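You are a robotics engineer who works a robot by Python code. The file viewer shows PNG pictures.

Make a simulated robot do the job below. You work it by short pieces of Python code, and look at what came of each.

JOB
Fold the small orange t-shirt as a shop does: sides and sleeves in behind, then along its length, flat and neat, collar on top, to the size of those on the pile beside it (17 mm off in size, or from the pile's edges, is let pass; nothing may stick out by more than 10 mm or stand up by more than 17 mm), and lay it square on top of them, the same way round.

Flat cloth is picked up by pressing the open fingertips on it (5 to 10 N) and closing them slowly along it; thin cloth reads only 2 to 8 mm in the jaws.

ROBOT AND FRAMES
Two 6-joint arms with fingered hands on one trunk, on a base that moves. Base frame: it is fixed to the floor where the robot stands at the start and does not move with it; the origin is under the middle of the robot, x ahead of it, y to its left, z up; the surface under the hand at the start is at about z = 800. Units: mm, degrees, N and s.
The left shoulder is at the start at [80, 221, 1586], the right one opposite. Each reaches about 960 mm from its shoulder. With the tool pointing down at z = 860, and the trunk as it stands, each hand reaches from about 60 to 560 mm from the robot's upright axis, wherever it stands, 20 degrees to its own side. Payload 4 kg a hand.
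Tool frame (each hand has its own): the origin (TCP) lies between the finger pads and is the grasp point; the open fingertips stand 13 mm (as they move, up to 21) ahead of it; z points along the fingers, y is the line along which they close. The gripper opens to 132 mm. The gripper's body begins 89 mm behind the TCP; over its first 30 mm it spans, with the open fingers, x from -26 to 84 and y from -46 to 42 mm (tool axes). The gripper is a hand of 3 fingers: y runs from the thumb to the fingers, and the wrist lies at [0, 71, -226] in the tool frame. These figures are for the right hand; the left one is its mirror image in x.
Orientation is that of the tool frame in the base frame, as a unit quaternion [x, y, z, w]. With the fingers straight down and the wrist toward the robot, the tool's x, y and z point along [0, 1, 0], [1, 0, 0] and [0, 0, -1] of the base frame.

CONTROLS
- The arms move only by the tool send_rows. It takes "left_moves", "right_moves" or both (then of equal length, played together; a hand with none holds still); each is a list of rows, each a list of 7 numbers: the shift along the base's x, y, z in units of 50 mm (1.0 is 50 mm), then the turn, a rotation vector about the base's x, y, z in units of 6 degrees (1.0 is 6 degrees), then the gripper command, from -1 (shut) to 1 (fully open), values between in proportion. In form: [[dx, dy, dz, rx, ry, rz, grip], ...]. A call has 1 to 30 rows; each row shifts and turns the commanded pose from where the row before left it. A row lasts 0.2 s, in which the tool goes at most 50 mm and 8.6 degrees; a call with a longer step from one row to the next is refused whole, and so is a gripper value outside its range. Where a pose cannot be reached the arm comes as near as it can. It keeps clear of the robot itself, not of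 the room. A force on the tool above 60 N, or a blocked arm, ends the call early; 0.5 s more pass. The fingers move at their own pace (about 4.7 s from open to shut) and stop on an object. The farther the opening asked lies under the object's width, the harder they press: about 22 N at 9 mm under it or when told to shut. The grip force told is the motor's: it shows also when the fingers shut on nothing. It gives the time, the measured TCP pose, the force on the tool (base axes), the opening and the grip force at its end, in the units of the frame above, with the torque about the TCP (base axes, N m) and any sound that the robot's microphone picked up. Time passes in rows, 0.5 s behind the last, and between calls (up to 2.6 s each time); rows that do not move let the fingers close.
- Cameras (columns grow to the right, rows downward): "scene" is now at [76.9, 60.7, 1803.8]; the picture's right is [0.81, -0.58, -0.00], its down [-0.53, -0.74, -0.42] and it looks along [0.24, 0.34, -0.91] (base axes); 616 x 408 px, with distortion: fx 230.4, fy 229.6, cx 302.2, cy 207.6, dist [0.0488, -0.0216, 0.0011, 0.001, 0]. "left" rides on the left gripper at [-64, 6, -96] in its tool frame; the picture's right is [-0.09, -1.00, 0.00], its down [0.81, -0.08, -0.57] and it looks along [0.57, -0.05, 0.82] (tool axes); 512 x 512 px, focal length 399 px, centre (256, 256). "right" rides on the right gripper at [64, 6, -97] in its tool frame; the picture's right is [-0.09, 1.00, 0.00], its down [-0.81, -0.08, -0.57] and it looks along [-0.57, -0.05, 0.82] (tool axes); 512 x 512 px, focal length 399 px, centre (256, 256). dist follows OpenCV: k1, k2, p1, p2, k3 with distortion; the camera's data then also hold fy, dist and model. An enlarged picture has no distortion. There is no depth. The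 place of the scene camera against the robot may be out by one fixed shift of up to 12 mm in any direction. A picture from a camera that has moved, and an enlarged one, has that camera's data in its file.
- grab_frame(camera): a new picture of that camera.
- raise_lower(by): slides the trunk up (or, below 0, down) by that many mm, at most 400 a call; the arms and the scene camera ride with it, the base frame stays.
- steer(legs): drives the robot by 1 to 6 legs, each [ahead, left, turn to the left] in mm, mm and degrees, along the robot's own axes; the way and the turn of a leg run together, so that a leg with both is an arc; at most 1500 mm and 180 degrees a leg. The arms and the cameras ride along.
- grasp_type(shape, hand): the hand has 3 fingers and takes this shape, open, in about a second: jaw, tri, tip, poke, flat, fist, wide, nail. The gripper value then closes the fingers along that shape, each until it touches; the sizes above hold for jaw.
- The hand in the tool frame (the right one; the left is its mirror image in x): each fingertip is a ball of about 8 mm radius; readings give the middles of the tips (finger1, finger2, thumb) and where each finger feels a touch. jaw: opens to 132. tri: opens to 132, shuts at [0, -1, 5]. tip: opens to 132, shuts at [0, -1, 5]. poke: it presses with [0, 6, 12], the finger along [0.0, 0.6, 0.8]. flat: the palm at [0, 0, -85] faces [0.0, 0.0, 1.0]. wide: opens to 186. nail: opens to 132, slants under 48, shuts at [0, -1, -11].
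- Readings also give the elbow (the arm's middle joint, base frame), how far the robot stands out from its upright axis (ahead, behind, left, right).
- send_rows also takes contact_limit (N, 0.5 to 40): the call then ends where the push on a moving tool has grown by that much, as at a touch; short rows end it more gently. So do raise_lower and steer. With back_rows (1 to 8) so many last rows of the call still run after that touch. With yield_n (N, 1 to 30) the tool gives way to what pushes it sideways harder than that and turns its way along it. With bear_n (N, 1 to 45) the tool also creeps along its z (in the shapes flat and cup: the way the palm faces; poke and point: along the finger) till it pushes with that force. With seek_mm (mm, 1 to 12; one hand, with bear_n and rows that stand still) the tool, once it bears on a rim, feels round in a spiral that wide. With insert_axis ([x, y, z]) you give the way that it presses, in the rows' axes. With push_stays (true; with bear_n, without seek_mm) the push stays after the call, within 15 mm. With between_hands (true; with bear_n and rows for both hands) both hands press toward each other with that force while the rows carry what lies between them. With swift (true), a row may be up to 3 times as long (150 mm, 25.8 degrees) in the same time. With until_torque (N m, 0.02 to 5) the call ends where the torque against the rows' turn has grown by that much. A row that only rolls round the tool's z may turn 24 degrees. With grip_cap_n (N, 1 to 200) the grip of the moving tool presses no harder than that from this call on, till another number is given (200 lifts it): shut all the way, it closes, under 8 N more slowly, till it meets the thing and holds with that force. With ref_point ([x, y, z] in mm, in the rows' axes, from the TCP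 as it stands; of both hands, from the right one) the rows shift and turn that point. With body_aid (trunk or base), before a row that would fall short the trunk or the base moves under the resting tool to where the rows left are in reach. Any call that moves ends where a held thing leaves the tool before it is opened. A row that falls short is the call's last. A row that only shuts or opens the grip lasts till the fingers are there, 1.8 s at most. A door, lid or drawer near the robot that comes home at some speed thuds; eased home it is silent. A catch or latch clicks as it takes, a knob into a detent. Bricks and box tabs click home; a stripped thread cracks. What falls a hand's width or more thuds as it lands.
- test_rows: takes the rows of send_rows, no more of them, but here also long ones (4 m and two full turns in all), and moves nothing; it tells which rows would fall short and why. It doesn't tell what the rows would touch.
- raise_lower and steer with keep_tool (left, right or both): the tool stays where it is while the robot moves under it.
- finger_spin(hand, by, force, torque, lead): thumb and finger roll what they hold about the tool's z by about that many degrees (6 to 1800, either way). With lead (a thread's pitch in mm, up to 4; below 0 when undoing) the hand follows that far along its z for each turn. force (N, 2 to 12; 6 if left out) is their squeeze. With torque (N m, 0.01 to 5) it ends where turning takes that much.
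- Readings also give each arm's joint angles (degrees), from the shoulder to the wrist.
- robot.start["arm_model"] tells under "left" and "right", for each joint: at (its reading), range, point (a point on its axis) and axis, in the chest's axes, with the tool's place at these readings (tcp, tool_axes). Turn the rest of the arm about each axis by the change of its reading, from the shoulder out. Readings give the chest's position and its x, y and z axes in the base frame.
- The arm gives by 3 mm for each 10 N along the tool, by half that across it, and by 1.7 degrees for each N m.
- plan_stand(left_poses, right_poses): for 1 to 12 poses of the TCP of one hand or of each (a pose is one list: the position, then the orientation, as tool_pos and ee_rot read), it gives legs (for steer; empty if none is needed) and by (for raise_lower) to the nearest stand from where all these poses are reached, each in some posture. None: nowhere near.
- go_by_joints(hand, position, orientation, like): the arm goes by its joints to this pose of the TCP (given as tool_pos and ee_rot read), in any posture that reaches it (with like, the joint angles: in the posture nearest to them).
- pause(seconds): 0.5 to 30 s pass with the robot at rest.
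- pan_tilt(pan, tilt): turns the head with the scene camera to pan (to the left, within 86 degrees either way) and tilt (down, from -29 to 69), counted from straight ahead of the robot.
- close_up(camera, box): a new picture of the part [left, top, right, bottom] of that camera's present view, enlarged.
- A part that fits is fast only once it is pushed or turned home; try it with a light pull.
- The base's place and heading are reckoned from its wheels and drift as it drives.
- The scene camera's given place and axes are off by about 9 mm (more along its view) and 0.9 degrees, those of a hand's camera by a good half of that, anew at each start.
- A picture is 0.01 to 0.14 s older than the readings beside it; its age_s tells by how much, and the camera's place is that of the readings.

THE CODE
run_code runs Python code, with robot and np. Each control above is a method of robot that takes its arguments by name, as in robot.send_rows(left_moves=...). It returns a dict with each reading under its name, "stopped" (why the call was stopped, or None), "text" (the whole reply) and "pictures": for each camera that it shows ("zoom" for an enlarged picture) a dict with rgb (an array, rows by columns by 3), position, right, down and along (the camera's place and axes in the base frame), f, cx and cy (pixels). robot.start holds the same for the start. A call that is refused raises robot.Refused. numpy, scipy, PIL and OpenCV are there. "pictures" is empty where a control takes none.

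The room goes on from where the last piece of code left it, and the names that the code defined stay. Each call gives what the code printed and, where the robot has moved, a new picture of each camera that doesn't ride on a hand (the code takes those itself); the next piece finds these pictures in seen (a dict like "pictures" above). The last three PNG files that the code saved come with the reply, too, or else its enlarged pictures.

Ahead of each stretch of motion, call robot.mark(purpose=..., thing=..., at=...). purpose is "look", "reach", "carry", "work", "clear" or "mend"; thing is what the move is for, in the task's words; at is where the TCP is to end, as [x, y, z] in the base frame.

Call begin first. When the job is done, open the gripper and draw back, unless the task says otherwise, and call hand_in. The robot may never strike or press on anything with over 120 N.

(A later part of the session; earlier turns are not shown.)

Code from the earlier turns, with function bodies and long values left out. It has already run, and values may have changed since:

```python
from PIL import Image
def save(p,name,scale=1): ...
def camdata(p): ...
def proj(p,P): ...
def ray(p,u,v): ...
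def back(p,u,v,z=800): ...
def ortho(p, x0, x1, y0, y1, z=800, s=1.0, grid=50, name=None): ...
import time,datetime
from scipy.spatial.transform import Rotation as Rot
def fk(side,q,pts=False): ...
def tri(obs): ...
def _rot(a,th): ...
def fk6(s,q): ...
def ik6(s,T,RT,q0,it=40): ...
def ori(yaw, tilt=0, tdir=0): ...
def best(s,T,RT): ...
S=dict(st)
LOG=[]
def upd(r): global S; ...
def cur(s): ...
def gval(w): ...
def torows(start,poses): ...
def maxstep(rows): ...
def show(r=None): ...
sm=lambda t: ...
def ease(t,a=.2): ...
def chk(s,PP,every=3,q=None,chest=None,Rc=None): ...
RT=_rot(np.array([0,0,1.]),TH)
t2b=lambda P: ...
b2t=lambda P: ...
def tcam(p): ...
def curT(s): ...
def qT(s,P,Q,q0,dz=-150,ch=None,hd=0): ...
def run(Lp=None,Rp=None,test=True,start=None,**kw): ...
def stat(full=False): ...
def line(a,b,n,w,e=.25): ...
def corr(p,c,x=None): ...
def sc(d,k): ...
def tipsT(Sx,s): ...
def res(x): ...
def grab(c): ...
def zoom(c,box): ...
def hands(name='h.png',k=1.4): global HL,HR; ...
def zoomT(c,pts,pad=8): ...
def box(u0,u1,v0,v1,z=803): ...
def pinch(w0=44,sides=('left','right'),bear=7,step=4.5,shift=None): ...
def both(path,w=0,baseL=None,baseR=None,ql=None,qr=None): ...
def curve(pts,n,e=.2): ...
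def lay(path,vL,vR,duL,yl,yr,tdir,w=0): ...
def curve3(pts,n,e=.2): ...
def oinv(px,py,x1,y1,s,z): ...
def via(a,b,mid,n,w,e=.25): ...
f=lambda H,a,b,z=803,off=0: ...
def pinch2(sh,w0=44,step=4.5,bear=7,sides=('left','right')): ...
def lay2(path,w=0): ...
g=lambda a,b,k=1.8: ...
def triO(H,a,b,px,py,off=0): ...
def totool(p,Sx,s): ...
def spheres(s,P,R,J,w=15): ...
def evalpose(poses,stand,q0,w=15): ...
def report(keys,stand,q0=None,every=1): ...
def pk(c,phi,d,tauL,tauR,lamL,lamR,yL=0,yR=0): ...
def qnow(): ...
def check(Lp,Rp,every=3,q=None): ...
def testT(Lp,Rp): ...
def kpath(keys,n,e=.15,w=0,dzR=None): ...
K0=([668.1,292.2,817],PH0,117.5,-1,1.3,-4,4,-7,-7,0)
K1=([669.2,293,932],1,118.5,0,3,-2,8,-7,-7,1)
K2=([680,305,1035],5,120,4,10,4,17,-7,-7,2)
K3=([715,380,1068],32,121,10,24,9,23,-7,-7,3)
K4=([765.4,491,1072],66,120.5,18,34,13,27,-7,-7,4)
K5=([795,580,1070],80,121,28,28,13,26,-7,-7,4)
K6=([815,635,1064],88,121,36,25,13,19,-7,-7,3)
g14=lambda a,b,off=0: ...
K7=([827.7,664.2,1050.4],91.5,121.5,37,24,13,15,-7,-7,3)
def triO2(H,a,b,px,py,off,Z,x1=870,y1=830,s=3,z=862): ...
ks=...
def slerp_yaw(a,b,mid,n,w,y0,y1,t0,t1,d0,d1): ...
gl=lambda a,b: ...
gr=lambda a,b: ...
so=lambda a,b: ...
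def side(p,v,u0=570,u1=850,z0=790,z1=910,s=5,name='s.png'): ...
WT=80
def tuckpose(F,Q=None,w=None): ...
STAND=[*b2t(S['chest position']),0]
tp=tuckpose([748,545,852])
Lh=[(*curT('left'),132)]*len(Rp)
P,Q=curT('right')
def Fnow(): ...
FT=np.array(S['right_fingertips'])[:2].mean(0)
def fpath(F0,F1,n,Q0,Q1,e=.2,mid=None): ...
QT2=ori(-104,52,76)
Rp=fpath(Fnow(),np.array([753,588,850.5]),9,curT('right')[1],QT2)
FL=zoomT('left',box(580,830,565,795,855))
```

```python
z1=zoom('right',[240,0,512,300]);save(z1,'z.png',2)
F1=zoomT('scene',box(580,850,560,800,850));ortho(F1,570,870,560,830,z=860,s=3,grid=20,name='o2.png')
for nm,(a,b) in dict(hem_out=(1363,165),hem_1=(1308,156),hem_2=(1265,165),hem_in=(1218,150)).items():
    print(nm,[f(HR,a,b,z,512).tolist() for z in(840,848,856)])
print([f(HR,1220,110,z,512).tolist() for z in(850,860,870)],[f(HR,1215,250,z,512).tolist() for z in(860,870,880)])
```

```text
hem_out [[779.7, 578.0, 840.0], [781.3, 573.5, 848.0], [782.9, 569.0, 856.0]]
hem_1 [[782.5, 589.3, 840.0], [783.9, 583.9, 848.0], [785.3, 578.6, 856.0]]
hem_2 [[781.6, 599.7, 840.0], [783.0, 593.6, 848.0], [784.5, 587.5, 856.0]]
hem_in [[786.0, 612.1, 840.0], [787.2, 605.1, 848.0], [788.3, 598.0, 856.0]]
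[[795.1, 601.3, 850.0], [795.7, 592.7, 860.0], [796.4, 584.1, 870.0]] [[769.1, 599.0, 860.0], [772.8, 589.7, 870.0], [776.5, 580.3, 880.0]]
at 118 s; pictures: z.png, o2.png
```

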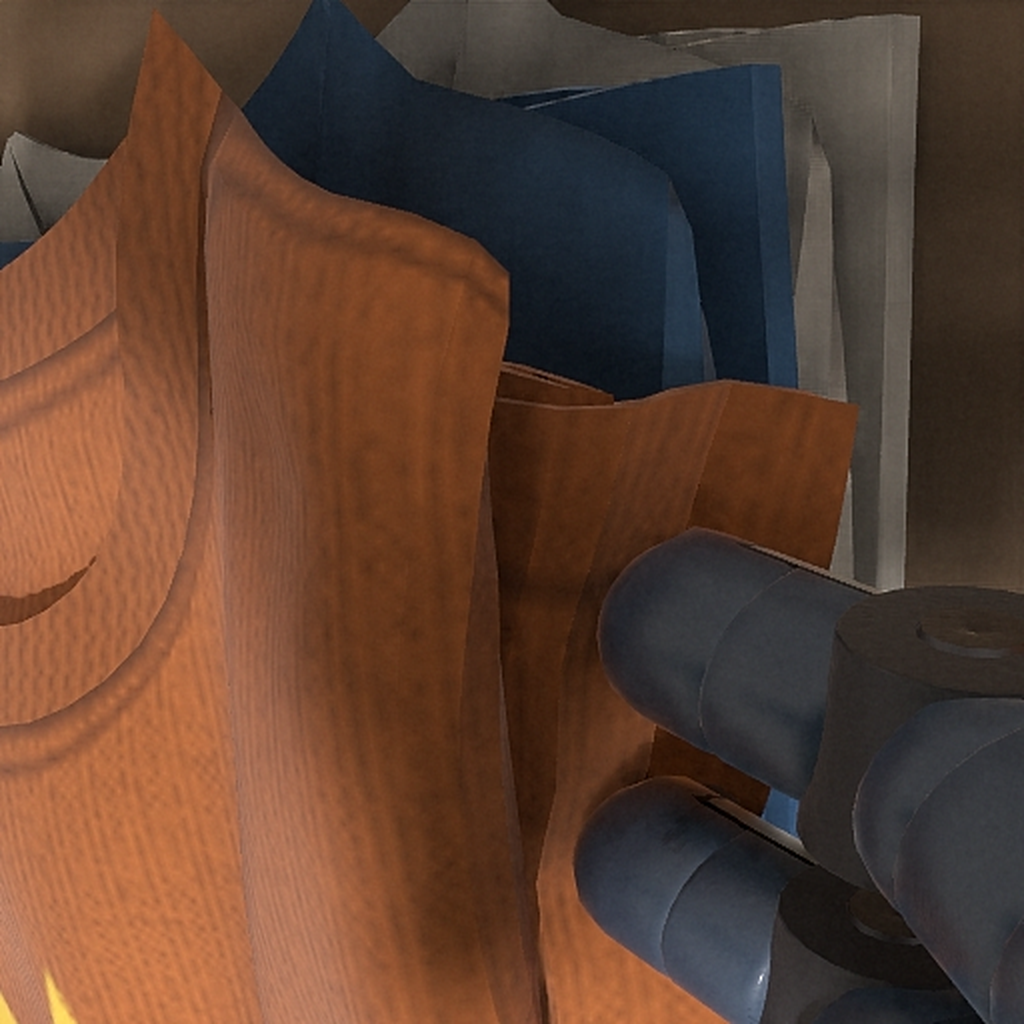

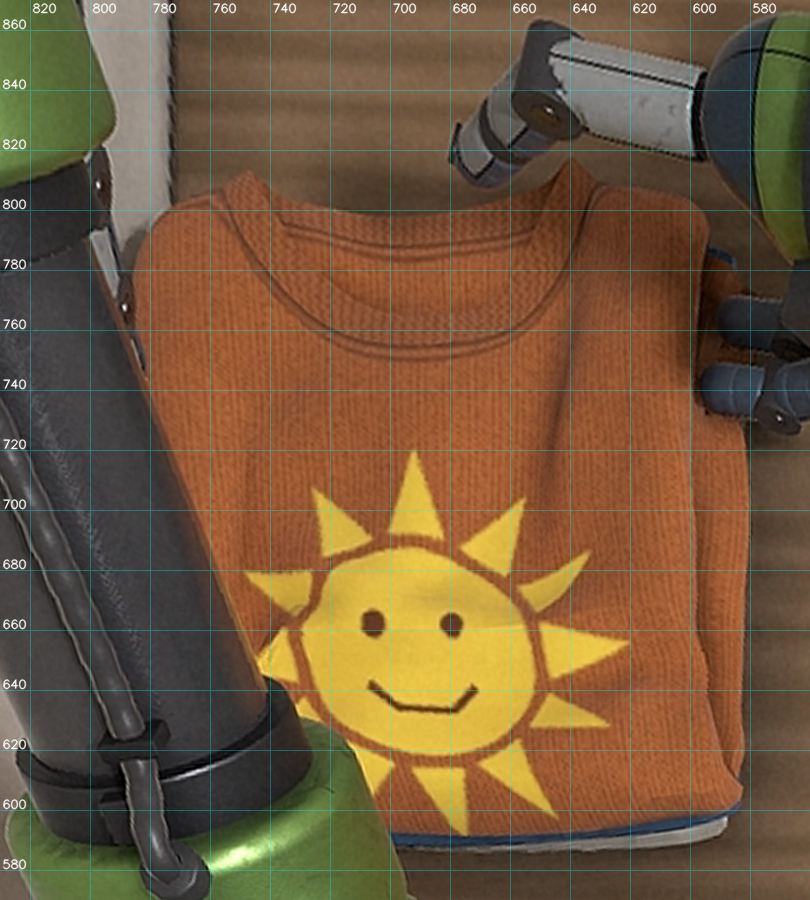

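```python
MOUNT={'left':totool(HL,S,'left'),'right':totool(HR,S,'right')}
def camat(t,s):
    Sx=min(LOG,key=lambda r:abs(r['time_s']-t));P=b2t(Sx[s+'_tool_pos']);Q=RT.T@Rot.from_quat(Sx[s+'_ee_rot']).as_matrix();m=MOUNT[s];q={k:m[k] for k in('f','cx','cy')}
    q['position']=P+Q@m['position']
    for k in('right','down','along'): q[k]=Q@m[k]
    return q
c=camat(67.1,'left');print(c['position'].round())
for z in(828,836): print('blue right',z,[f(c,a,b,z).tolist() for a,b in((700,48),(560,88),(400,128),(250,166),(85,222),(20,165))])
c=camat(97.8,'left');print(c['position'].round())
for z in(828,836): print('blue left',z,[f(c,a,b,z).tolist() for a,b in((300,168),(150,203),(5,245))])
print('grey left',[f(c,a,b,812).tolist() for a,b in((320,150),(150,180),(3,212))])
c=camat(93.9,'left');print(c['position'].round())
print('blue far left',[f(c,a,b,832).tolist() for a,b in((5,168),(30,190),(78,238))],'grey',[f(c,a,b,814).tolist() for a,b in((5,152),(25,165))])
print('right cam: blue hem corner',[back(z1,780/2,66/2,z).round(1).tolist() for z in(818,824)],'grey',back(z1,918/2,16/2,801).round(1))
```

```text
[650. 628. 990.]
blue right 828 [[806.2, 589.2, 828.0], [756.8, 587.8, 828.0], [704.8, 587.9, 828.0], [660.0, 587.9, 828.0], [613.1, 584.2, 828.0], [604.6, 601.7, 828.0]]
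blue right 836 [[798.5, 591.1, 836.0], [751.6, 589.8, 836.0], [702.1, 589.9, 836.0], [659.5, 589.9, 836.0], [614.9, 586.4, 836.0], [606.9, 603.0, 836.0]]
[ 647.  762. 1035.]
blue left 828 [[753.4, 766.2, 828.0], [693.8, 763.3, 828.0], [647.8, 758.8, 828.0]]
blue left 836 [[749.3, 766.0, 836.0], [692.0, 763.3, 836.0], [647.8, 758.9, 836.0]]
grey left [[772.8, 772.2, 812.0], [699.7, 771.3, 812.0], [650.7, 768.8, 812.0]]
[ 770.  767. 1143.]
blue far left [[799.3, 765.0, 832.0], [806.0, 754.1, 832.0], [819.1, 728.4, 832.0]] grey [[803.5, 771.9, 814.0], [809.8, 764.9, 814.0]]
right cam: blue hem corner [[804.6, 595.4, 818.0], [804.5, 591.8, 824.0]] grey [805.8 592.2 801. ]
at 118 s; pictures: none, as the robot has not moved
```

```python
src=r'''
import numpy as np, scipy.sparse as sp, cv2, copy
from scipy.spatial import Delaunay, cKDTree
from scipy.spatial.transform import Rotation as Rot
def make_mesh(h=12.):
    half=[(0,14),(30,10),(54,2),(64,11),(141,44),(259,111),(204,203),(165,187),(165,446),(0,446)]
    poly=np.array(half+[(-x,y) for x,y in half[-2:0:-1]],float)
    B=[]
    for a,b in zip(poly,np.roll(poly,-1,0)):
        n=max(1,int(round(np.linalg.norm(b-a)/h)));B+=[a+(b-a)*i/n for i in range(n)]
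    c=poly.astype(np.float32).reshape(-1,1,2);I=[];rng=np.random.default_rng(0)
    for i in range(-30,31):
        for j in range(45):
            p=(i*h*.866,(j+.5*(i%2))*h)
            if cv2.pointPolygonTest(c,p,True)>h*.55: I.append(p)
    M=np.vstack([B,I]);T=Delaunay(M).simplices
    T=np.array([t for t in T if cv2.pointPolygonTest(c,tuple(map(float,M[t].mean(0))),True)>1.0])
    e1=M[T[:,1]]-M[T[:,0]];e2=M[T[:,2]]-M[T[:,0]];A=.5*(e1[:,0]*e2[:,1]-e1[:,1]*e2[:,0]);T[A<0]=T[A<0][:,::-1]
    return M,T,np.abs(A)
class Cloth:
    def __init__(s,ell=20,muc=.9,mut=.4,h=12.,th=4.5):
        s.M,s.T,s.A=make_mesh(h);M,T=s.M,s.T;n=len(M);s.n=n;s.h=h;s.th=th;s.muc=muc;s.mut=mut
        m=np.zeros(n);np.add.at(m,T.ravel(),np.repeat(s.A/3,3));s.m=np.maximum(m,.5*np.median(m));s.m0=np.median(m)
        ed={}
        for k,t in enumerate(T):
            for i in range(3): ed.setdefault(tuple(sorted((t[i],t[(i+1)%3]))),[]).append((t[(i+2)%3],k))
        E=np.array(list(ed));s.L=np.linalg.norm(M[E[:,0]]-M[E[:,1]],axis=1)
        s.D=sp.csr_matrix((np.tile([1.,-1],len(E)),(np.repeat(np.arange(len(E)),2),E.ravel())),shape=(len(E),n));s.Dt=s.D.T.tocsr()
        r=[];c=[];v=[];k=0
        cot=lambda a,b:(a@b)/abs(a[0]*b[1]-a[1]*b[0])
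        for (a,b),o in ed.items():
            if len(o)<2: continue
            p,q=o[0][0],o[1][0];e0=M[b]-M[a]
            c1,c2,c3,c4=cot(e0,M[p]-M[a]),cot(e0,M[q]-M[a]),cot(-e0,M[p]-M[b]),cot(-e0,M[q]-M[b])
            w=np.sqrt(1/(s.A[o[0][1]]+s.A[o[1][1]]));r+=[k]*4;c+=[a,b,p,q];v+=list(w*np.array([c3+c4,c1+c2,-c1-c3,-c2-c4]));k+=1
        K=sp.csr_matrix((v,(r,c)),shape=(k,n));z=.5*M[:,0]**2;s.Q=(K.T@K).tocsr()*(s.A.sum()/np.sum((K@z)**2))*9810*ell**3
        s.ks=s.m0*(1250.)**2;s.x=np.c_[M,np.zeros(n)];s.v=np.zeros((n,3));s.xi=np.zeros((2*n,3));s.xg=np.zeros((n,3));s.pins=[];s.t=0;s.pile=True;s.edge=355;s.ext=None
        s.near=sp.csr_matrix((np.linalg.norm(M[:,None]-M[T].mean(1)[None],axis=2)<1.25*h)).toarray()
    def detect(s):
        x,T=s.x,s.T;C=x[T].mean(1)
        pr=cKDTree(x).sparse_distance_matrix(cKDTree(C),s.h*.62+s.th*.6,output_type='ndarray');i=pr['i'];k=pr['j'];ok=~s.near[i,k];i=i[ok];k=k[ok]
        a=x[T[:,0]];e1=x[T[:,1]]-a;e2=x[T[:,2]]-a;N=np.cross(e1,e2);vn=np.zeros_like(x)
        for j in range(3):
            for c in range(3): vn[:,c]+=np.bincount(T[:,j],N[:,c],s.n)
        dot=lambda p,q:np.einsum('ij,ij->i',p,q)
        A11,A12,A22=dot(e1,e1),dot(e1,e2),dot(e2,e2);det=A11*A22-A12**2+1e-6
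        d=x[i]-a[k];b1=dot(d,e1[k]);b2=dot(d,e2[k]);u=(A22[k]*b1-A12[k]*b2)/det[k];w=(A11[k]*b2-A12[k]*b1)/det[k]
        W=np.clip(np.c_[1-u-w,u,w],0,None);W/=W.sum(1)[:,None]
        d=d-W[:,1:2]*e1[k]-W[:,2:3]*e2[k];ds=np.sqrt(dot(d,d))+1e-9;ok=ds<s.th+1.5;i,k,W,d,ds=i[ok],k[ok],W[ok],d[ok],ds[ok]
        key=2*i+(dot(d,vn[i])>0);o=np.lexsort((ds,key));o=o[np.r_[True,key[o][1:]!=key[o][:-1]]] if len(o) else o
        i,k,W,key=i[o],k[o],W[o],key[o];nc=len(i);s.cn=d[o]/ds[o,None];s.key=key
        s.G=sp.csr_matrix((np.c_[np.ones(nc),-W].ravel(),np.c_[i,T[k]].ravel(),np.arange(nc+1)*4),shape=(nc,s.n));s.Gt=s.G.T.tocsr()
        xi=s.xi[key];s.xi[:]=0;s.cx=xi
        # ground: table, pile, wall
        def rbox(c,hw,r):
            q=np.abs(x-c)-(np.array(hw)-r);qp=np.maximum(q,0);l=np.sqrt(dot(qp,qp));g=qp*np.sign(x-c);ins=l<1e-9
            g[ins]=np.eye(3)[q[ins].argmax(1)]*np.sign((x-c)[ins]);g/=np.linalg.norm(g,axis=1)[:,None]+1e-12
            return l+np.minimum(q.max(1),0)-r,g
        dd,g=rbox(np.array([s.edge+1000,400,785.]),(1000,1500,15),2.)
        if s.pile:
            d2,g2=rbox(np.array([703,679,800.]),(103,90,37),9.);m=d2<dd;dd=np.where(m,d2,dd);g[m]=g2[m]
        d2=801-x[:,1];m=d2<dd;dd=np.where(m,d2,dd);g[m]=[0,-1,0]
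        gi=np.nonzero(dd<s.th/2+2)[0];s.gi=gi;s.gn=g[gi];s.g0=dd[gi]-s.th/2-dot(g[gi],x[gi]);t=s.xg[gi];s.xg[:]=0;s.gx=t
    def run(s,Tm,fn=None,dt=4e-4,damp=5.,sub=12):
        dot=lambda p,q:np.einsum('ij,ij->i',p,q);im=(dt/s.m)[:,None];kc=s.m0*520.**2;cc=s.m0*70;kg=s.m0*900.**2
        nb=int(round(Tm/dt/sub))
        for b in range(nb):
            s.detect();pv=None
            if fn is not None:
                idx,tg=fn((b+1)/nb);pv=(tg-s.x[idx])/(sub*dt)
            x,v=s.x,s.v
            for _ in range(sub):
                e=s.D@x;l=np.sqrt(dot(e,e));st=l-s.L;e/=l[:,None]
                fe=s.ks*np.where(st>0,st,.25*st)+s.m0*90*dot(s.D@v,e)
                F=-(s.Dt@(e*fe[:,None]))-s.Q@(x+.0012*v);F[:,2]-=9810*s.m
                if s.ext is not None: F+=s.ext
                n=s.cn;rv=s.G@v;vn=dot(rv,n);pen=s.th-dot(s.G@x,n);N=np.where(pen>0,np.maximum(kc*pen-cc*vn,0),0)
                s.cx+=rv*dt;s.cx-=n*dot(s.cx,n)[:,None];ft=kc*.5*s.cx;ln=np.sqrt(dot(ft,ft))+1e-9;sc=np.minimum(1,s.muc*N/ln);s.cx*=sc[:,None]
                F+=s.Gt@(n*N[:,None]-ft*sc[:,None])
                n=s.gn;rv=v[s.gi];pen=-(s.g0+dot(x[s.gi],n));N=np.where(pen>0,np.maximum(kg*pen-3*cc*dot(rv,n),0),0)
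                s.gx+=rv*dt;s.gx-=n*dot(s.gx,n)[:,None];ft=kg*.5*s.gx;ln=np.sqrt(dot(ft,ft))+1e-9;sc=np.minimum(1,s.mut*N/ln);s.gx*=sc[:,None]
                F[s.gi]+=n*N[:,None]-ft*sc[:,None]
                v+=F*im;v*=1-damp*dt
                if pv is not None: v[idx]=pv
                x+=v*dt
            s.xi[s.key]=s.cx;s.xg[s.gi]=s.gx
        s.t+=Tm
    def clone(s):
        c=copy.copy(s)
        for k in('x','v','xi','xg'): setattr(c,k,getattr(s,k).copy())
        return c
    def draw(s,right,up,c,size=400,sc=1.4):
        right=np.array(right,float);up=np.array(up,float);right/=np.linalg.norm(right);up-=right*(up@right);up/=np.linalg.norm(up);to=np.cross(right,up)
        pj=lambda X:np.stack([size/2+sc*((X-c)@right),size/2-sc*((X-c)@up)],-1)
        im=np.full((size,size,3),235,np.uint8);P=pj(s.x);x=s.x;T=s.T;N=np.cross(x[T[:,1]]-x[T[:,0]],x[T[:,2]]-x[T[:,0]]);N/=np.linalg.norm(N,axis=1)[:,None]+1e-9
        Lg=to+.5*up+.3*right;Lg/=np.linalg.norm(Lg);Mc=s.M[T].mean(1)
        for k in np.argsort(x[T].mean(1)@to):
            col=np.array([235,120,40.]) if Mc[k,1]<232 else np.array([200,70,60.])
            if abs(Mc[k,0]+7)>97: col=np.array([80,170,90.]) if Mc[k,0]>0 else np.array([80,130,220.])
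            cv2.fillConvexPoly(im,np.round(P[T[k]]*16).astype(np.int32),tuple(map(float,col*(.35+.65*abs(N[k]@Lg)))),cv2.LINE_AA,4)
        if s.pile: cv2.polylines(im,[np.round(pj(np.array([[600,589,837],[806,589,837],[806,769,837],[600,769,837.]]))).astype(np.int32)],True,(0,0,0),1)
        return im
def strip(c,hf=83,hn=97):
    # face up, collar to -v, far side (+x) folded first; centre line at u=675
    X=c.M[:,0];u=X.copy();z=np.zeros(c.n);th=c.th+.3
    for sg,hw,gap in((1,hf,2*th),(-1,hn,th)):
        r=gap/2;a=hw-2-r;q=sg*X-a;m=q>0;an=np.minimum(q[m]/r,np.pi)
        u[m]=sg*(a+r*np.sin(an)-np.maximum(q[m]-np.pi*r,0));z[m]=-r*(1-np.cos(an))
    c.x=np.c_[675+u,58+c.M[:,1],800+th*2.6+z]
'''
open('mycloth.py','w').write(src)
import importlib,sys;sys.path.insert(0,'.');import mycloth as mc;importlib.reload(mc)
t0=time.time();cl=mc.Cloth();print(cl.n,len(cl.T),cl.L.min(),cl.A.min(),time.time()-t0)
mc.strip(cl);t0=time.time();cl.run(.15,damp=150);cl.run(.5,damp=20);print(time.time()-t0,np.abs(cl.v).max())
for v0 in(100,200,300,400,490):
    m=np.abs(cl.x[:,1]-v0)<8;print(v0,cl.x[m,0].min().round(),cl.x[m,0].max().round(),cl.x[m,2].max().round(1))
Image.fromarray(np.hstack([cl.draw([0,-1,0],[1,0,0],[670,280,810],600,1.2),cl.draw([1,0,0],[0,-.15,1],[670,500,810],600,2.5)])).save('sim.png')
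```

```text
1321 2494 7.114631684071916 32.55600000000001 0.41532444953918457
1.3551831245422363 0.3917748444148108
100 582.0 757.0 814.0
200 582.0 757.0 816.5
300 582.0 758.0 813.2
400 582.0 758.0 812.7
490 582.0 758.0 812.7
at 118 s; pictures: sim.png
```

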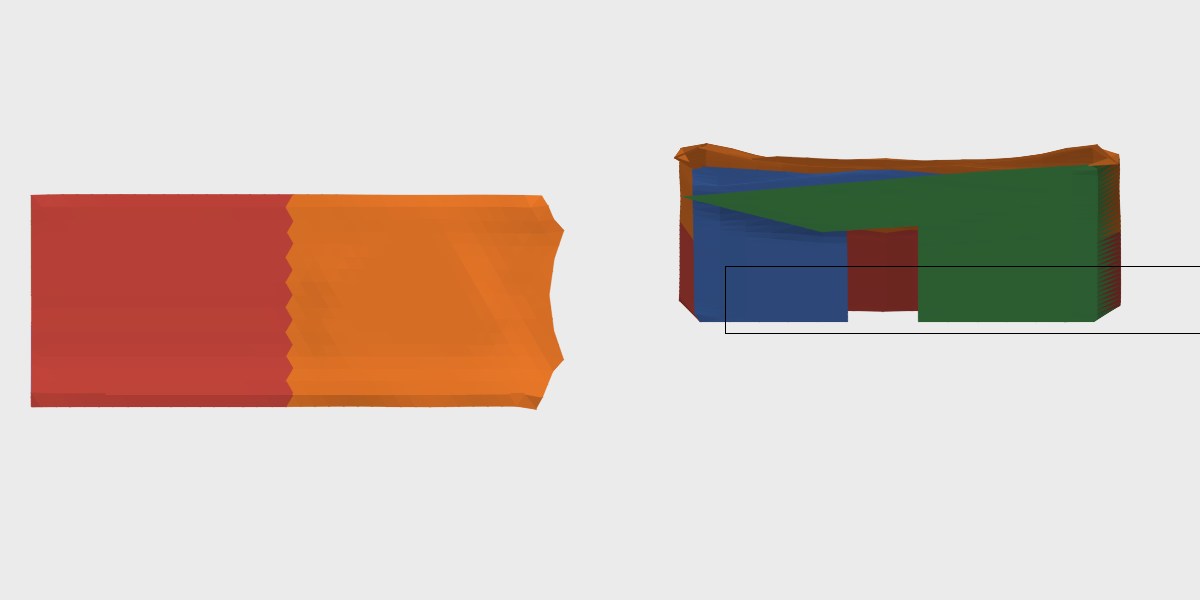

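```python
import time, inspect
stat()
hands()
```

```text
t 118.1 stopped None
left [ 715.6  702.9 1045.3] yaw 171.6 z [ 0.09  0.23 -0.97] F [-0.  -0.8  0.2] w 131.6 gf 0.1 q [  6.  12. 126.  -0. -93. 160.]
   tips [[645.0, 726.3, 1039.7], [641.6, 703.3, 1033.9], [790.9, 692.7, 1044.9]] {}
right [759.5 612.5 892.4] yaw -103.9 z [ 0.19  0.76 -0.62] F [-0.  -1.1 -0.6] w 80.2 gf 0.2 q [-26.  20.  64.  98. -50.  80.]
   tips [[764.6, 584.1, 850.7], [742.3, 590.7, 852.6], [767.7, 644.3, 928.2]] {}
at 118 s; pictures: h.png
```

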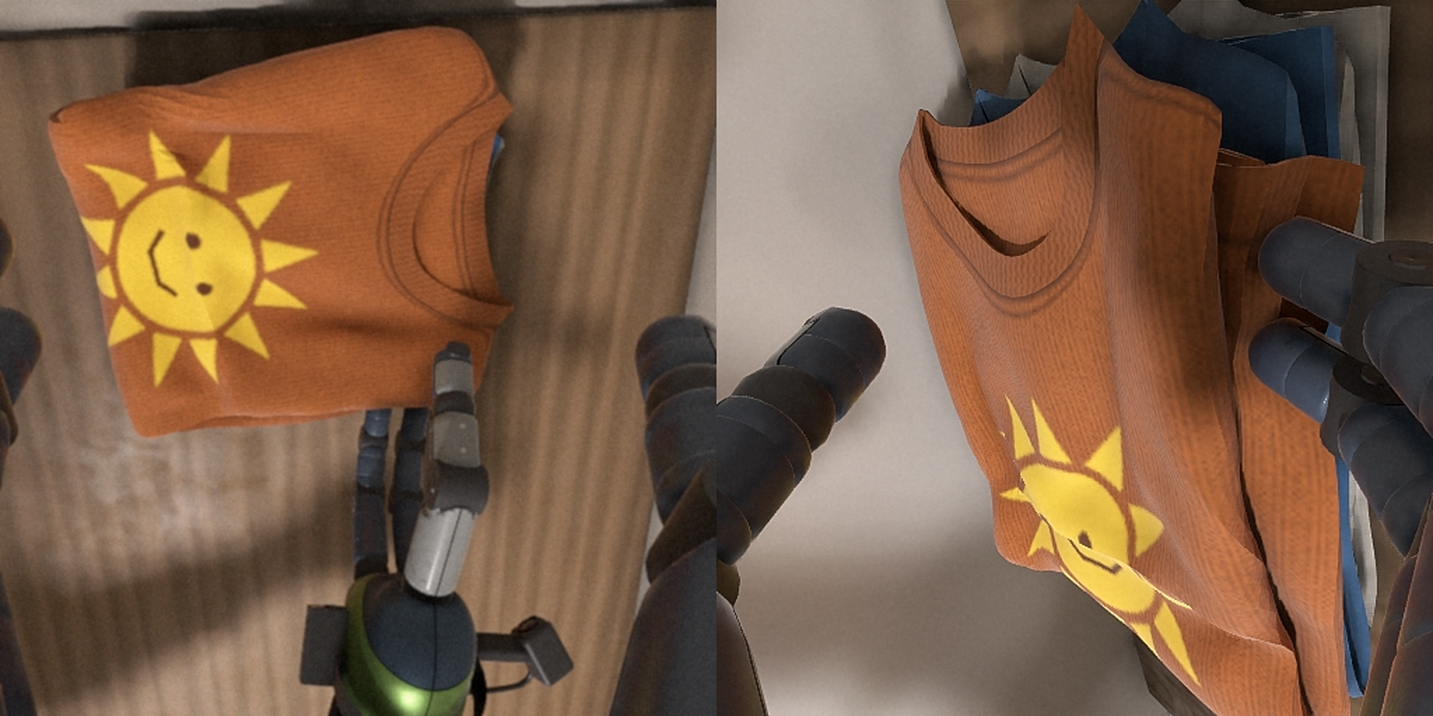

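```python
import types
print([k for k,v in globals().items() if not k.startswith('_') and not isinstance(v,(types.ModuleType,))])
for k in ['keys','K1','K2','K3','ks']:
    if k in globals(): print(k,globals()[k])
ortho(HL,560,860,540,810,z=862,s=3,grid=20,name='o.png');
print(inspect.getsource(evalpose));print(STAND)
```

```text
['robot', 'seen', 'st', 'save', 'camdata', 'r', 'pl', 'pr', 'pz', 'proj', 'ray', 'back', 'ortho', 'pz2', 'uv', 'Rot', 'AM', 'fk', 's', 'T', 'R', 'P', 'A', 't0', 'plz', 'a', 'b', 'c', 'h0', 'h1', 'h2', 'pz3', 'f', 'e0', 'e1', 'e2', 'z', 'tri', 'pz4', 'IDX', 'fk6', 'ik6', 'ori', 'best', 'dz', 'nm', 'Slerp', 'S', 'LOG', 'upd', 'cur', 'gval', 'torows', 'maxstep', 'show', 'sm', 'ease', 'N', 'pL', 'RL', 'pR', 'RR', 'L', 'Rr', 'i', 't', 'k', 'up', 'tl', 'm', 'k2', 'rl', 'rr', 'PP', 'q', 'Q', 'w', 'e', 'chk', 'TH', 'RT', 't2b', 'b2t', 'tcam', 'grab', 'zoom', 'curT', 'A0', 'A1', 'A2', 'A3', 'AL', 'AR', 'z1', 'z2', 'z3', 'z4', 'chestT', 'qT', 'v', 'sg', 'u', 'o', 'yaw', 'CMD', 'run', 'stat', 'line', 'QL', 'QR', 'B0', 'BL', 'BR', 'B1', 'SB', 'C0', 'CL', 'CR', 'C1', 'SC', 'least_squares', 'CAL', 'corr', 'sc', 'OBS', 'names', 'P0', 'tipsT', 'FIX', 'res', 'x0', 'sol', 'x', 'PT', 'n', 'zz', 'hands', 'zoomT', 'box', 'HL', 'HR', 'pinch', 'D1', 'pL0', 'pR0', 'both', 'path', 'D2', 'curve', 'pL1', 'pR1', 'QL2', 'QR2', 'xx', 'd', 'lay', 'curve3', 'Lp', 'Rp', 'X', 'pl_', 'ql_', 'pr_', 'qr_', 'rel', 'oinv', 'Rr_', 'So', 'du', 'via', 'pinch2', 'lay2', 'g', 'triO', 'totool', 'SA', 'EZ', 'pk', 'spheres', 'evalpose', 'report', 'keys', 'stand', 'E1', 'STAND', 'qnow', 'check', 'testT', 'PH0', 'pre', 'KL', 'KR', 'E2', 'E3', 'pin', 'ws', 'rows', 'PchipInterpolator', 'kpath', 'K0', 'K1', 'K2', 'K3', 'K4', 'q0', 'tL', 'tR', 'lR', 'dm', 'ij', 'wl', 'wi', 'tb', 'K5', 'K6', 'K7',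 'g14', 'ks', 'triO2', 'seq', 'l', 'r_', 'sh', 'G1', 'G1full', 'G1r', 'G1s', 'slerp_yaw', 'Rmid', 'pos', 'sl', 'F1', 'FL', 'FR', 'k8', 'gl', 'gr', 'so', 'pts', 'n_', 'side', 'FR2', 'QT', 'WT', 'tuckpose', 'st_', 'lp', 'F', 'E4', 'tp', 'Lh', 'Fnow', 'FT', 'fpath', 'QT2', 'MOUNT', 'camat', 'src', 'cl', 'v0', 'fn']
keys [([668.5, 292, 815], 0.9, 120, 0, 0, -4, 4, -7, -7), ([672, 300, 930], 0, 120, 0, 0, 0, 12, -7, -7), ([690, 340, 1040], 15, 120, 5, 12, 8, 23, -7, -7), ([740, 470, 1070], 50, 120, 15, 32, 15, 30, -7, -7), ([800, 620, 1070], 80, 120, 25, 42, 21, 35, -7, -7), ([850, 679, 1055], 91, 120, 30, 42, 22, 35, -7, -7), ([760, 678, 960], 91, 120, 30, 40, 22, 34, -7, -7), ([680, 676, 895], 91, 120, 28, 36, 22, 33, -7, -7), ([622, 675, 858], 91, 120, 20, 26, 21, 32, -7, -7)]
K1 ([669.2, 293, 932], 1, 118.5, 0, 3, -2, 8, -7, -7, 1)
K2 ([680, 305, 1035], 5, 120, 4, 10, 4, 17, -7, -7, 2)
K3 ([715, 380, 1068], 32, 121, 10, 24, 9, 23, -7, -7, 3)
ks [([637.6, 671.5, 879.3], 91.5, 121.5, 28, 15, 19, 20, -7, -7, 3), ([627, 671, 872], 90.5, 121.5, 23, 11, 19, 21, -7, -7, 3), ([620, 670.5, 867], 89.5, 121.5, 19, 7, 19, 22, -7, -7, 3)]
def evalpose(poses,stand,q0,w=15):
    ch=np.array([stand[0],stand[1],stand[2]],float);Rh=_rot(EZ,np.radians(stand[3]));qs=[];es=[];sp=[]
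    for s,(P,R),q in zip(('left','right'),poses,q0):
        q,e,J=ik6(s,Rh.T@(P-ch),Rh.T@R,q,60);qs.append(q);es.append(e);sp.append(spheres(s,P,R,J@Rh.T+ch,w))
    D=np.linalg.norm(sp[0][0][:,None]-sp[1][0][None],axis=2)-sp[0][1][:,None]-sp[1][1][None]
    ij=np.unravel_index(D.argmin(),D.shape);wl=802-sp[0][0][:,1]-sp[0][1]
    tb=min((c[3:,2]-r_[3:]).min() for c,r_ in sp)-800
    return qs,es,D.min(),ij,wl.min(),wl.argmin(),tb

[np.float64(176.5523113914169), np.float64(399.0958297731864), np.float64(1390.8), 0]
at 118 s; pictures: o.png
```

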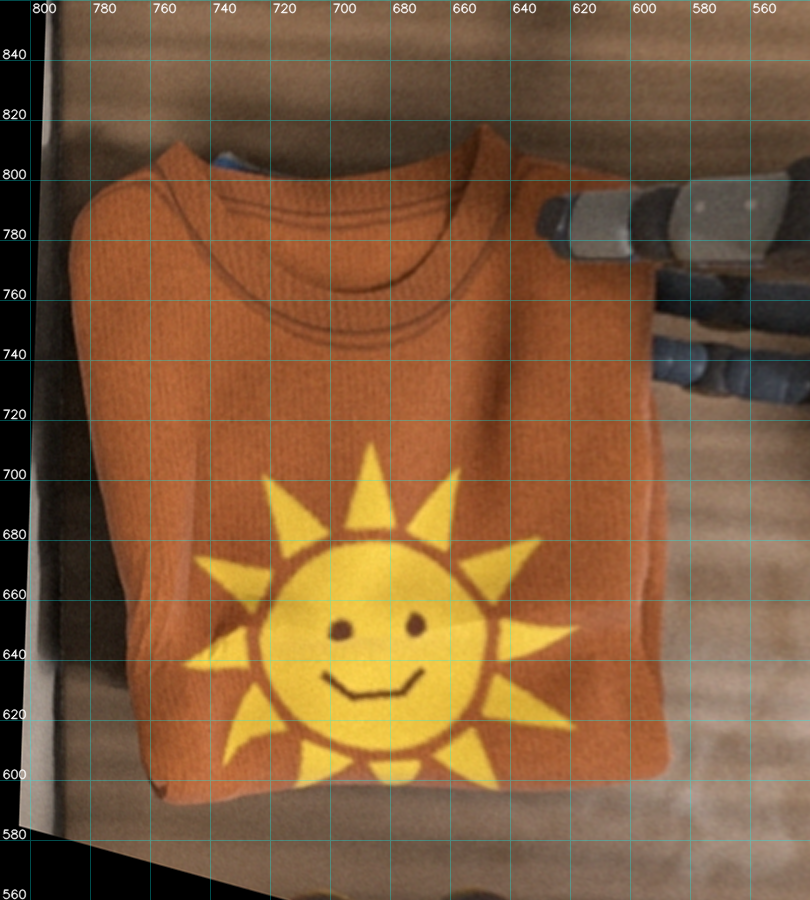

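```python
for k in ['K0','K1','K2','K3','K4','K5','K6','K7','k8']: print(k,globals()[k])
open('mysim.py','w').write('''
import numpy as np, cv2
from scipy.spatial.transform import Rotation as Rot, Slerp
from PIL import Image
def interp(path,t):
    n=len(path)-1;a=min(max(t,0),1)*n;i=min(int(a),n-1);k=a-i
    P=np.asarray(path[i][0],float)*(1-k)+np.asarray(path[i+1][0],float)*k
    R=path[i][1]@Rot.from_rotvec(Rot.from_matrix(path[i][1].T@path[i+1][1]).as_rotvec()*k).as_matrix()
    return P,R
class Ridge:
    def __init__(g,cl,P,R,w0,floor,hw=15):
        # level frame under the tool
        y=R[:,1].copy();y[2]=0;y/=np.linalg.norm(y);z=np.array([0,0,-1.]);g.R0=np.c_[np.cross(y,z),y,z]
        g.P0=np.array([P[0],P[1],floor]);g.l=w0/2;L=(cl.x-g.P0)@g.R0
        g.idx=np.nonzero((abs(L[:,0])<hw)&(abs(L[:,1])<g.l+2))[0];g.pose=(np.asarray(P,float),R)
    def take(g,cl):
        L=(cl.x[g.idx]-g.P0)@g.R0;g.xs=L[:,0];g.s=L[:,1];g.d=np.maximum(-L[:,2],2.)
    def world(g,th):
        s,d=g.s,g.d;a=np.abs(s);ph=np.minimum(a/d,th);q=a-ph*d
        y=np.sign(s)*(d*np.sin(ph)+q*np.cos(th));h=(g.l+2)*np.sin(th)+d*np.cos(ph)-q*np.sin(th)
        return g.P0+np.c_[g.xs,y,-h]@g.R0.T
    def lock(g,cl):
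        g.loc=(cl.x[g.idx]-g.pose[0])@g.pose[1]
class Hold:
    def __init__(g,cl,idx,P,R):
        g.idx=idx;g.pose=(np.asarray(P,float),R);g.loc=(cl.x[idx]-g.pose[0])@R
def pinch(cl,poses,w0,floor,thmax=85):
    G=[Ridge(cl,P,R,w0,floor) for P,R in poses];ext=np.zeros((cl.n,3))
    for g in G: ext[g.idx,2]=-9810*8*cl.m[g.idx]
    cl.ext=ext;cl.run(.2,damp=25);cl.ext=None
    for g in G: g.take(cl)
    idx=np.concatenate([g.idx for g in G])
    cl.run(.6,lambda t:(idx,np.vstack([g.world(np.radians(thmax)*t) for g in G])),damp=12)
    for g in G: g.lock(cl)
    return G
def move(cl,G,paths,T,damp=6.):
    paths=[[g.pose]+[p[:2] for p in pa] for g,pa in zip(G,paths)];idx=np.concatenate([g.idx for g in G])
    def fn(t):
        o=[]
        for g,pa in zip(G,paths):
            P,R=interp(pa,t);o.append(P+g.loc@R.T)
        return idx,np.vstack(o)
    cl.run(T,fn,damp=damp)
    for g,pa in zip(G,paths): g.pose=(np.asarray(pa[-1][0],float),pa[-1][1])
def hold(cl,G,T,damp=8.): move(cl,G,[[g.pose] for g in G],T,damp)
def release(cl,T=.6):
    cl.run(.25,damp=60);cl.run(T,damp=10)
def hmap(cl,st=8):
    x=cl.x;Pt=np.vstack([x,x[cl.T].mean(1)]+[(x[cl.T[:,i]]+x[cl.T[:,(i+1)%3]])/2 for i in range(3)])
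    k=np.floor(Pt[:,:2]/st).astype(int);k-=k.min(0);H=np.full(k.max(0)+1,-1.);np.maximum.at(H,(k[:,0],k[:,1]),Pt[:,2]);return H[H>0]
def metrics(cl,yf=234):
    x,M=cl.x,cl.M;H=hmap(cl);o=dict(u=(x[:,0].min(),x[:,0].max()),v=(x[:,1].min(),x[:,1].max()),W=np.ptp(x[:,1]),zmed=np.median(H),zmax=H.max())
    for nm,m in(('top',M[:,1]<110),('fold',abs(M[:,1]-yf)<25),('hem',M[:,1]>390)): o[nm]=(x[m,1].min(),x[m,1].max())
    return ' '.join(f'{k} {np.round(v).astype(int)}' for k,v in o.items())
def views(cl,c=None,sc=1.2,size=380):
    c=(cl.x.max(0)+cl.x.min(0))/2 if c is None else c
    return np.vstack([cl.draw([0,-1,0],[1,0,0],c,size,sc),cl.draw([1,0,0],[0,.2,1],c,size,sc),cl.draw([0,1,0],[-.2,0,1],c,size,sc)])
def sheet(ims,name='m.png'): Image.fromarray(np.hstack(ims)).save(name)
''')
import importlib, mycloth as mc, mysim as ms
importlib.reload(ms)
import os;print(os.cpu_count())
```

```text
K0 ([668.1, 292.2, 817], 0.9, 117.5, -1, 1.3, -4, 4, -7, -7, 0)
K1 ([669.2, 293, 932], 1, 118.5, 0, 3, -2, 8, -7, -7, 1)
K2 ([680, 305, 1035], 5, 120, 4, 10, 4, 17, -7, -7, 2)
K3 ([715, 380, 1068], 32, 121, 10, 24, 9, 23, -7, -7, 3)
K4 ([765.4, 491, 1072], 66, 120.5, 18, 34, 13, 27, -7, -7, 4)
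K5 ([795, 580, 1070], 80, 121, 28, 28, 13, 26, -7, -7, 4)
K6 ([815, 635, 1064], 88, 121, 36, 25, 13, 19, -7, -7, 3)
K7 ([827.7, 664.2, 1050.4], 91.5, 121.5, 37, 24, 13, 15, -7, -7, 3)
k8 1.5625
2
at 118 s; pictures: none, as the robot has not moved
```

```python
t0=time.time()
c1=cl.clone();G=ms.pinch(c1,pk(*K0[:9]),62,800)
ims=[ms.views(c1,sc=.8)]
Lp_,Rp_=kpath([K0,K1,K2,K3,K4,K5,K6,K7],40);ms.move(c1,G,[Lp_,Rp_],4.);ms.hold(c1,G,.5)
ims.append(ms.views(c1));cH=c1.clone();GH=[__import__('copy').copy(g) for g in G]
KA=([760,668,985],91.5,121.5,36,22,15,17,-7,-7,3);KB=([690,670,915],91.5,121.5,32,18,19,20,-7,-7,3)
Lp_,Rp_=kpath([K7,KA,KB]+ks,30);ms.move(c1,G,[Lp_,Rp_],3.5);ims.append(ms.views(c1))
ms.release(c1);ims.append(ms.views(c1));ms.sheet(ims);print(ms.metrics(c1),time.time()-t0)
```

```text
u [587 818] v [565 795] W 230 zmed 855 zmax 872 top [565 795] fold [584 757] hem [583 791] 20.466856479644775
at 118 s; pictures: m.png
```

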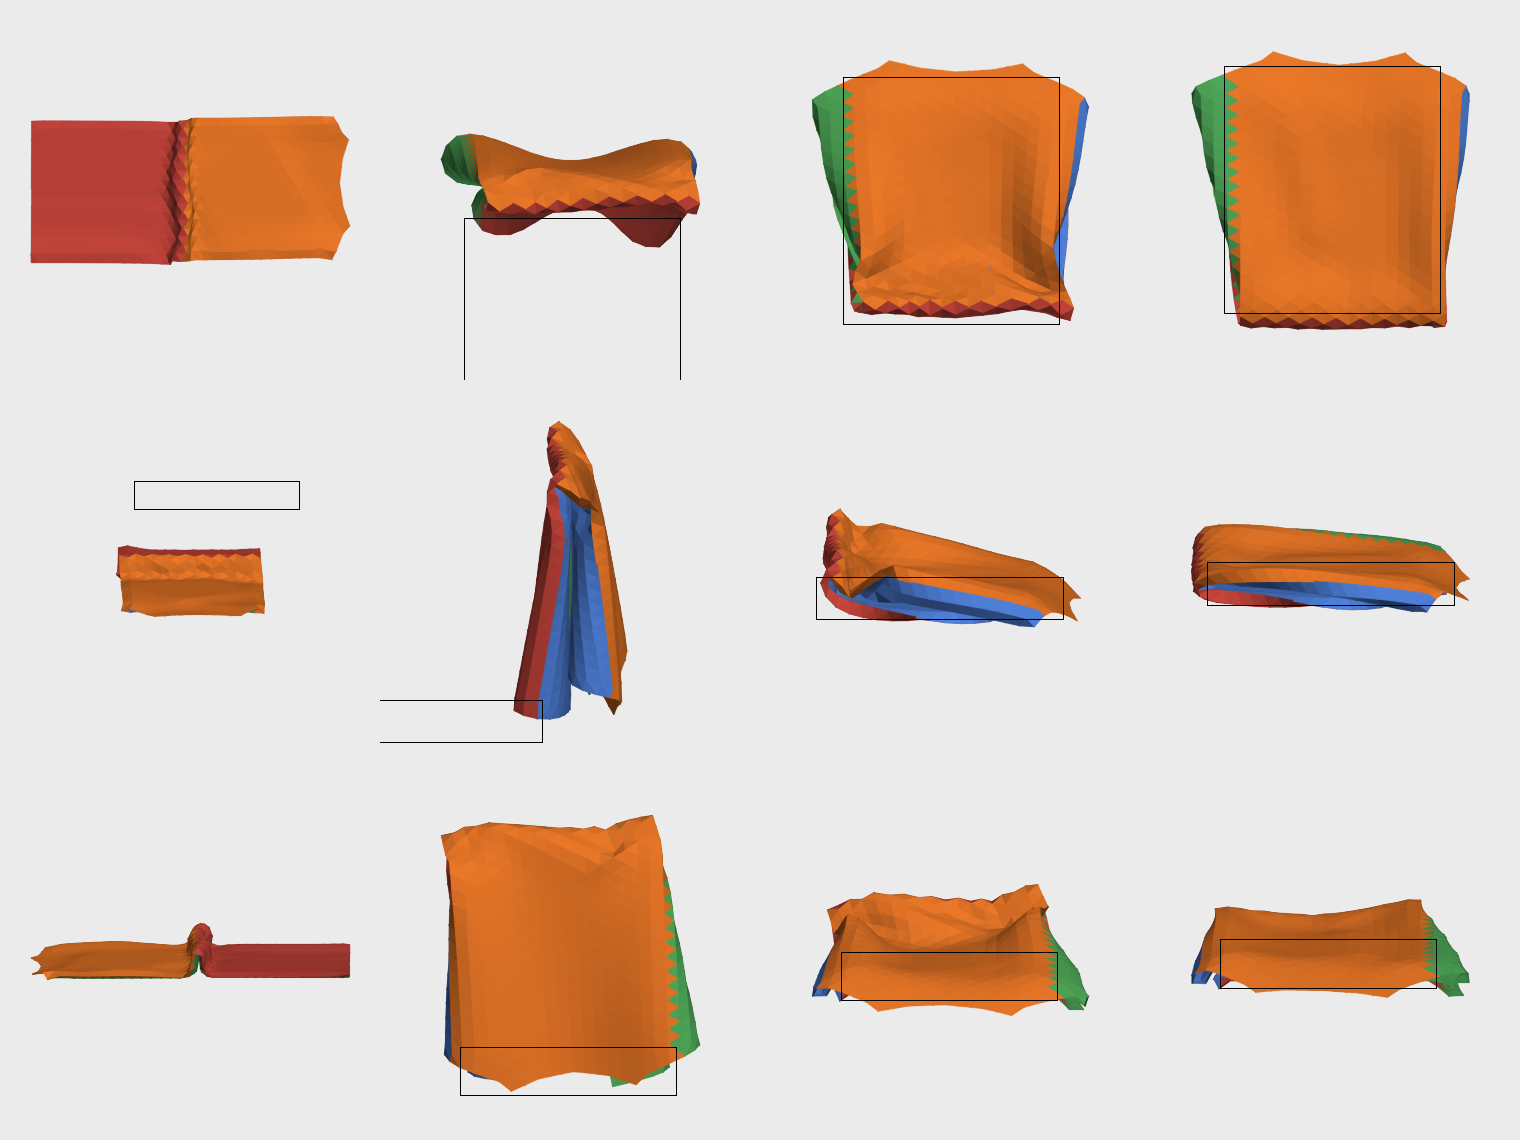

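```python
import copy
t0=time.time()
c2=cH.clone();G=[copy.copy(g) for g in GH];c2.pile=False
# move the hanging packet in front of the table's edge (model only)
sh_=np.array([-530,-150,0.]);c2.x+=sh_
for g in G: g.pose=(g.pose[0]+sh_,g.pose[1])
KZ0=(np.array(K7[0])+sh_,*K7[1:])
Z1=([300,514,900],90,119,0,0,-4,4,-7,-7,0);Z2=([345,514,850],90,119,-25,-25,-4,4,-7,-7,0);Z3=([400,514,832],90,119,-45,-45,-4,4,-7,-7,0);Z4=([500,514,828],90,119,-45,-45,-4,4,-7,-7,0)
Lp_,Rp_=kpath([KZ0,Z1],12);ms.move(c2,G,[Lp_,Rp_],1.5);ims=[ms.views(c2)];print(ms.metrics(c2),G[0].pose[1][:,2])
Lp_,Rp_=kpath([Z1,Z2,Z3],12);ms.move(c2,G,[Lp_,Rp_],1.5);ims+=[ms.views(c2)];print(ms.metrics(c2),G[0].pose[1][:,2])
Lp_,Rp_=kpath([Z3,Z4],12);ms.move(c2,G,[Lp_,Rp_],1.5);ims+=[ms.views(c2)];print(ms.metrics(c2))
ms.release(c2);ims.append(ms.views(c2));ms.sheet(ims);print(ms.metrics(c2),time.time()-t0)
```

```text
u [243 338] v [417 615] W 198 zmed 868 zmax 922 top [417 615] fold [427 604] hem [425 591] [-7.74452433e-18 -6.97564737e-02 -9.97564050e-01]
u [291 420] v [418 619] W 201 zmed 819 zmax 851 top [419 619] fold [427 603] hem [418 597] [-0.70710678 -0.04932528 -0.7053843 ]
u [310 520] v [418 626] W 208 zmed 820 zmax 847 top [419 626] fold [427 604] hem [418 605]
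u [308 524] v [419 627] W 208 zmed 820 zmax 831 top [419 627] fold [426 603] hem [419 605] 11.13238787651062
at 118 s; pictures: m.png
```

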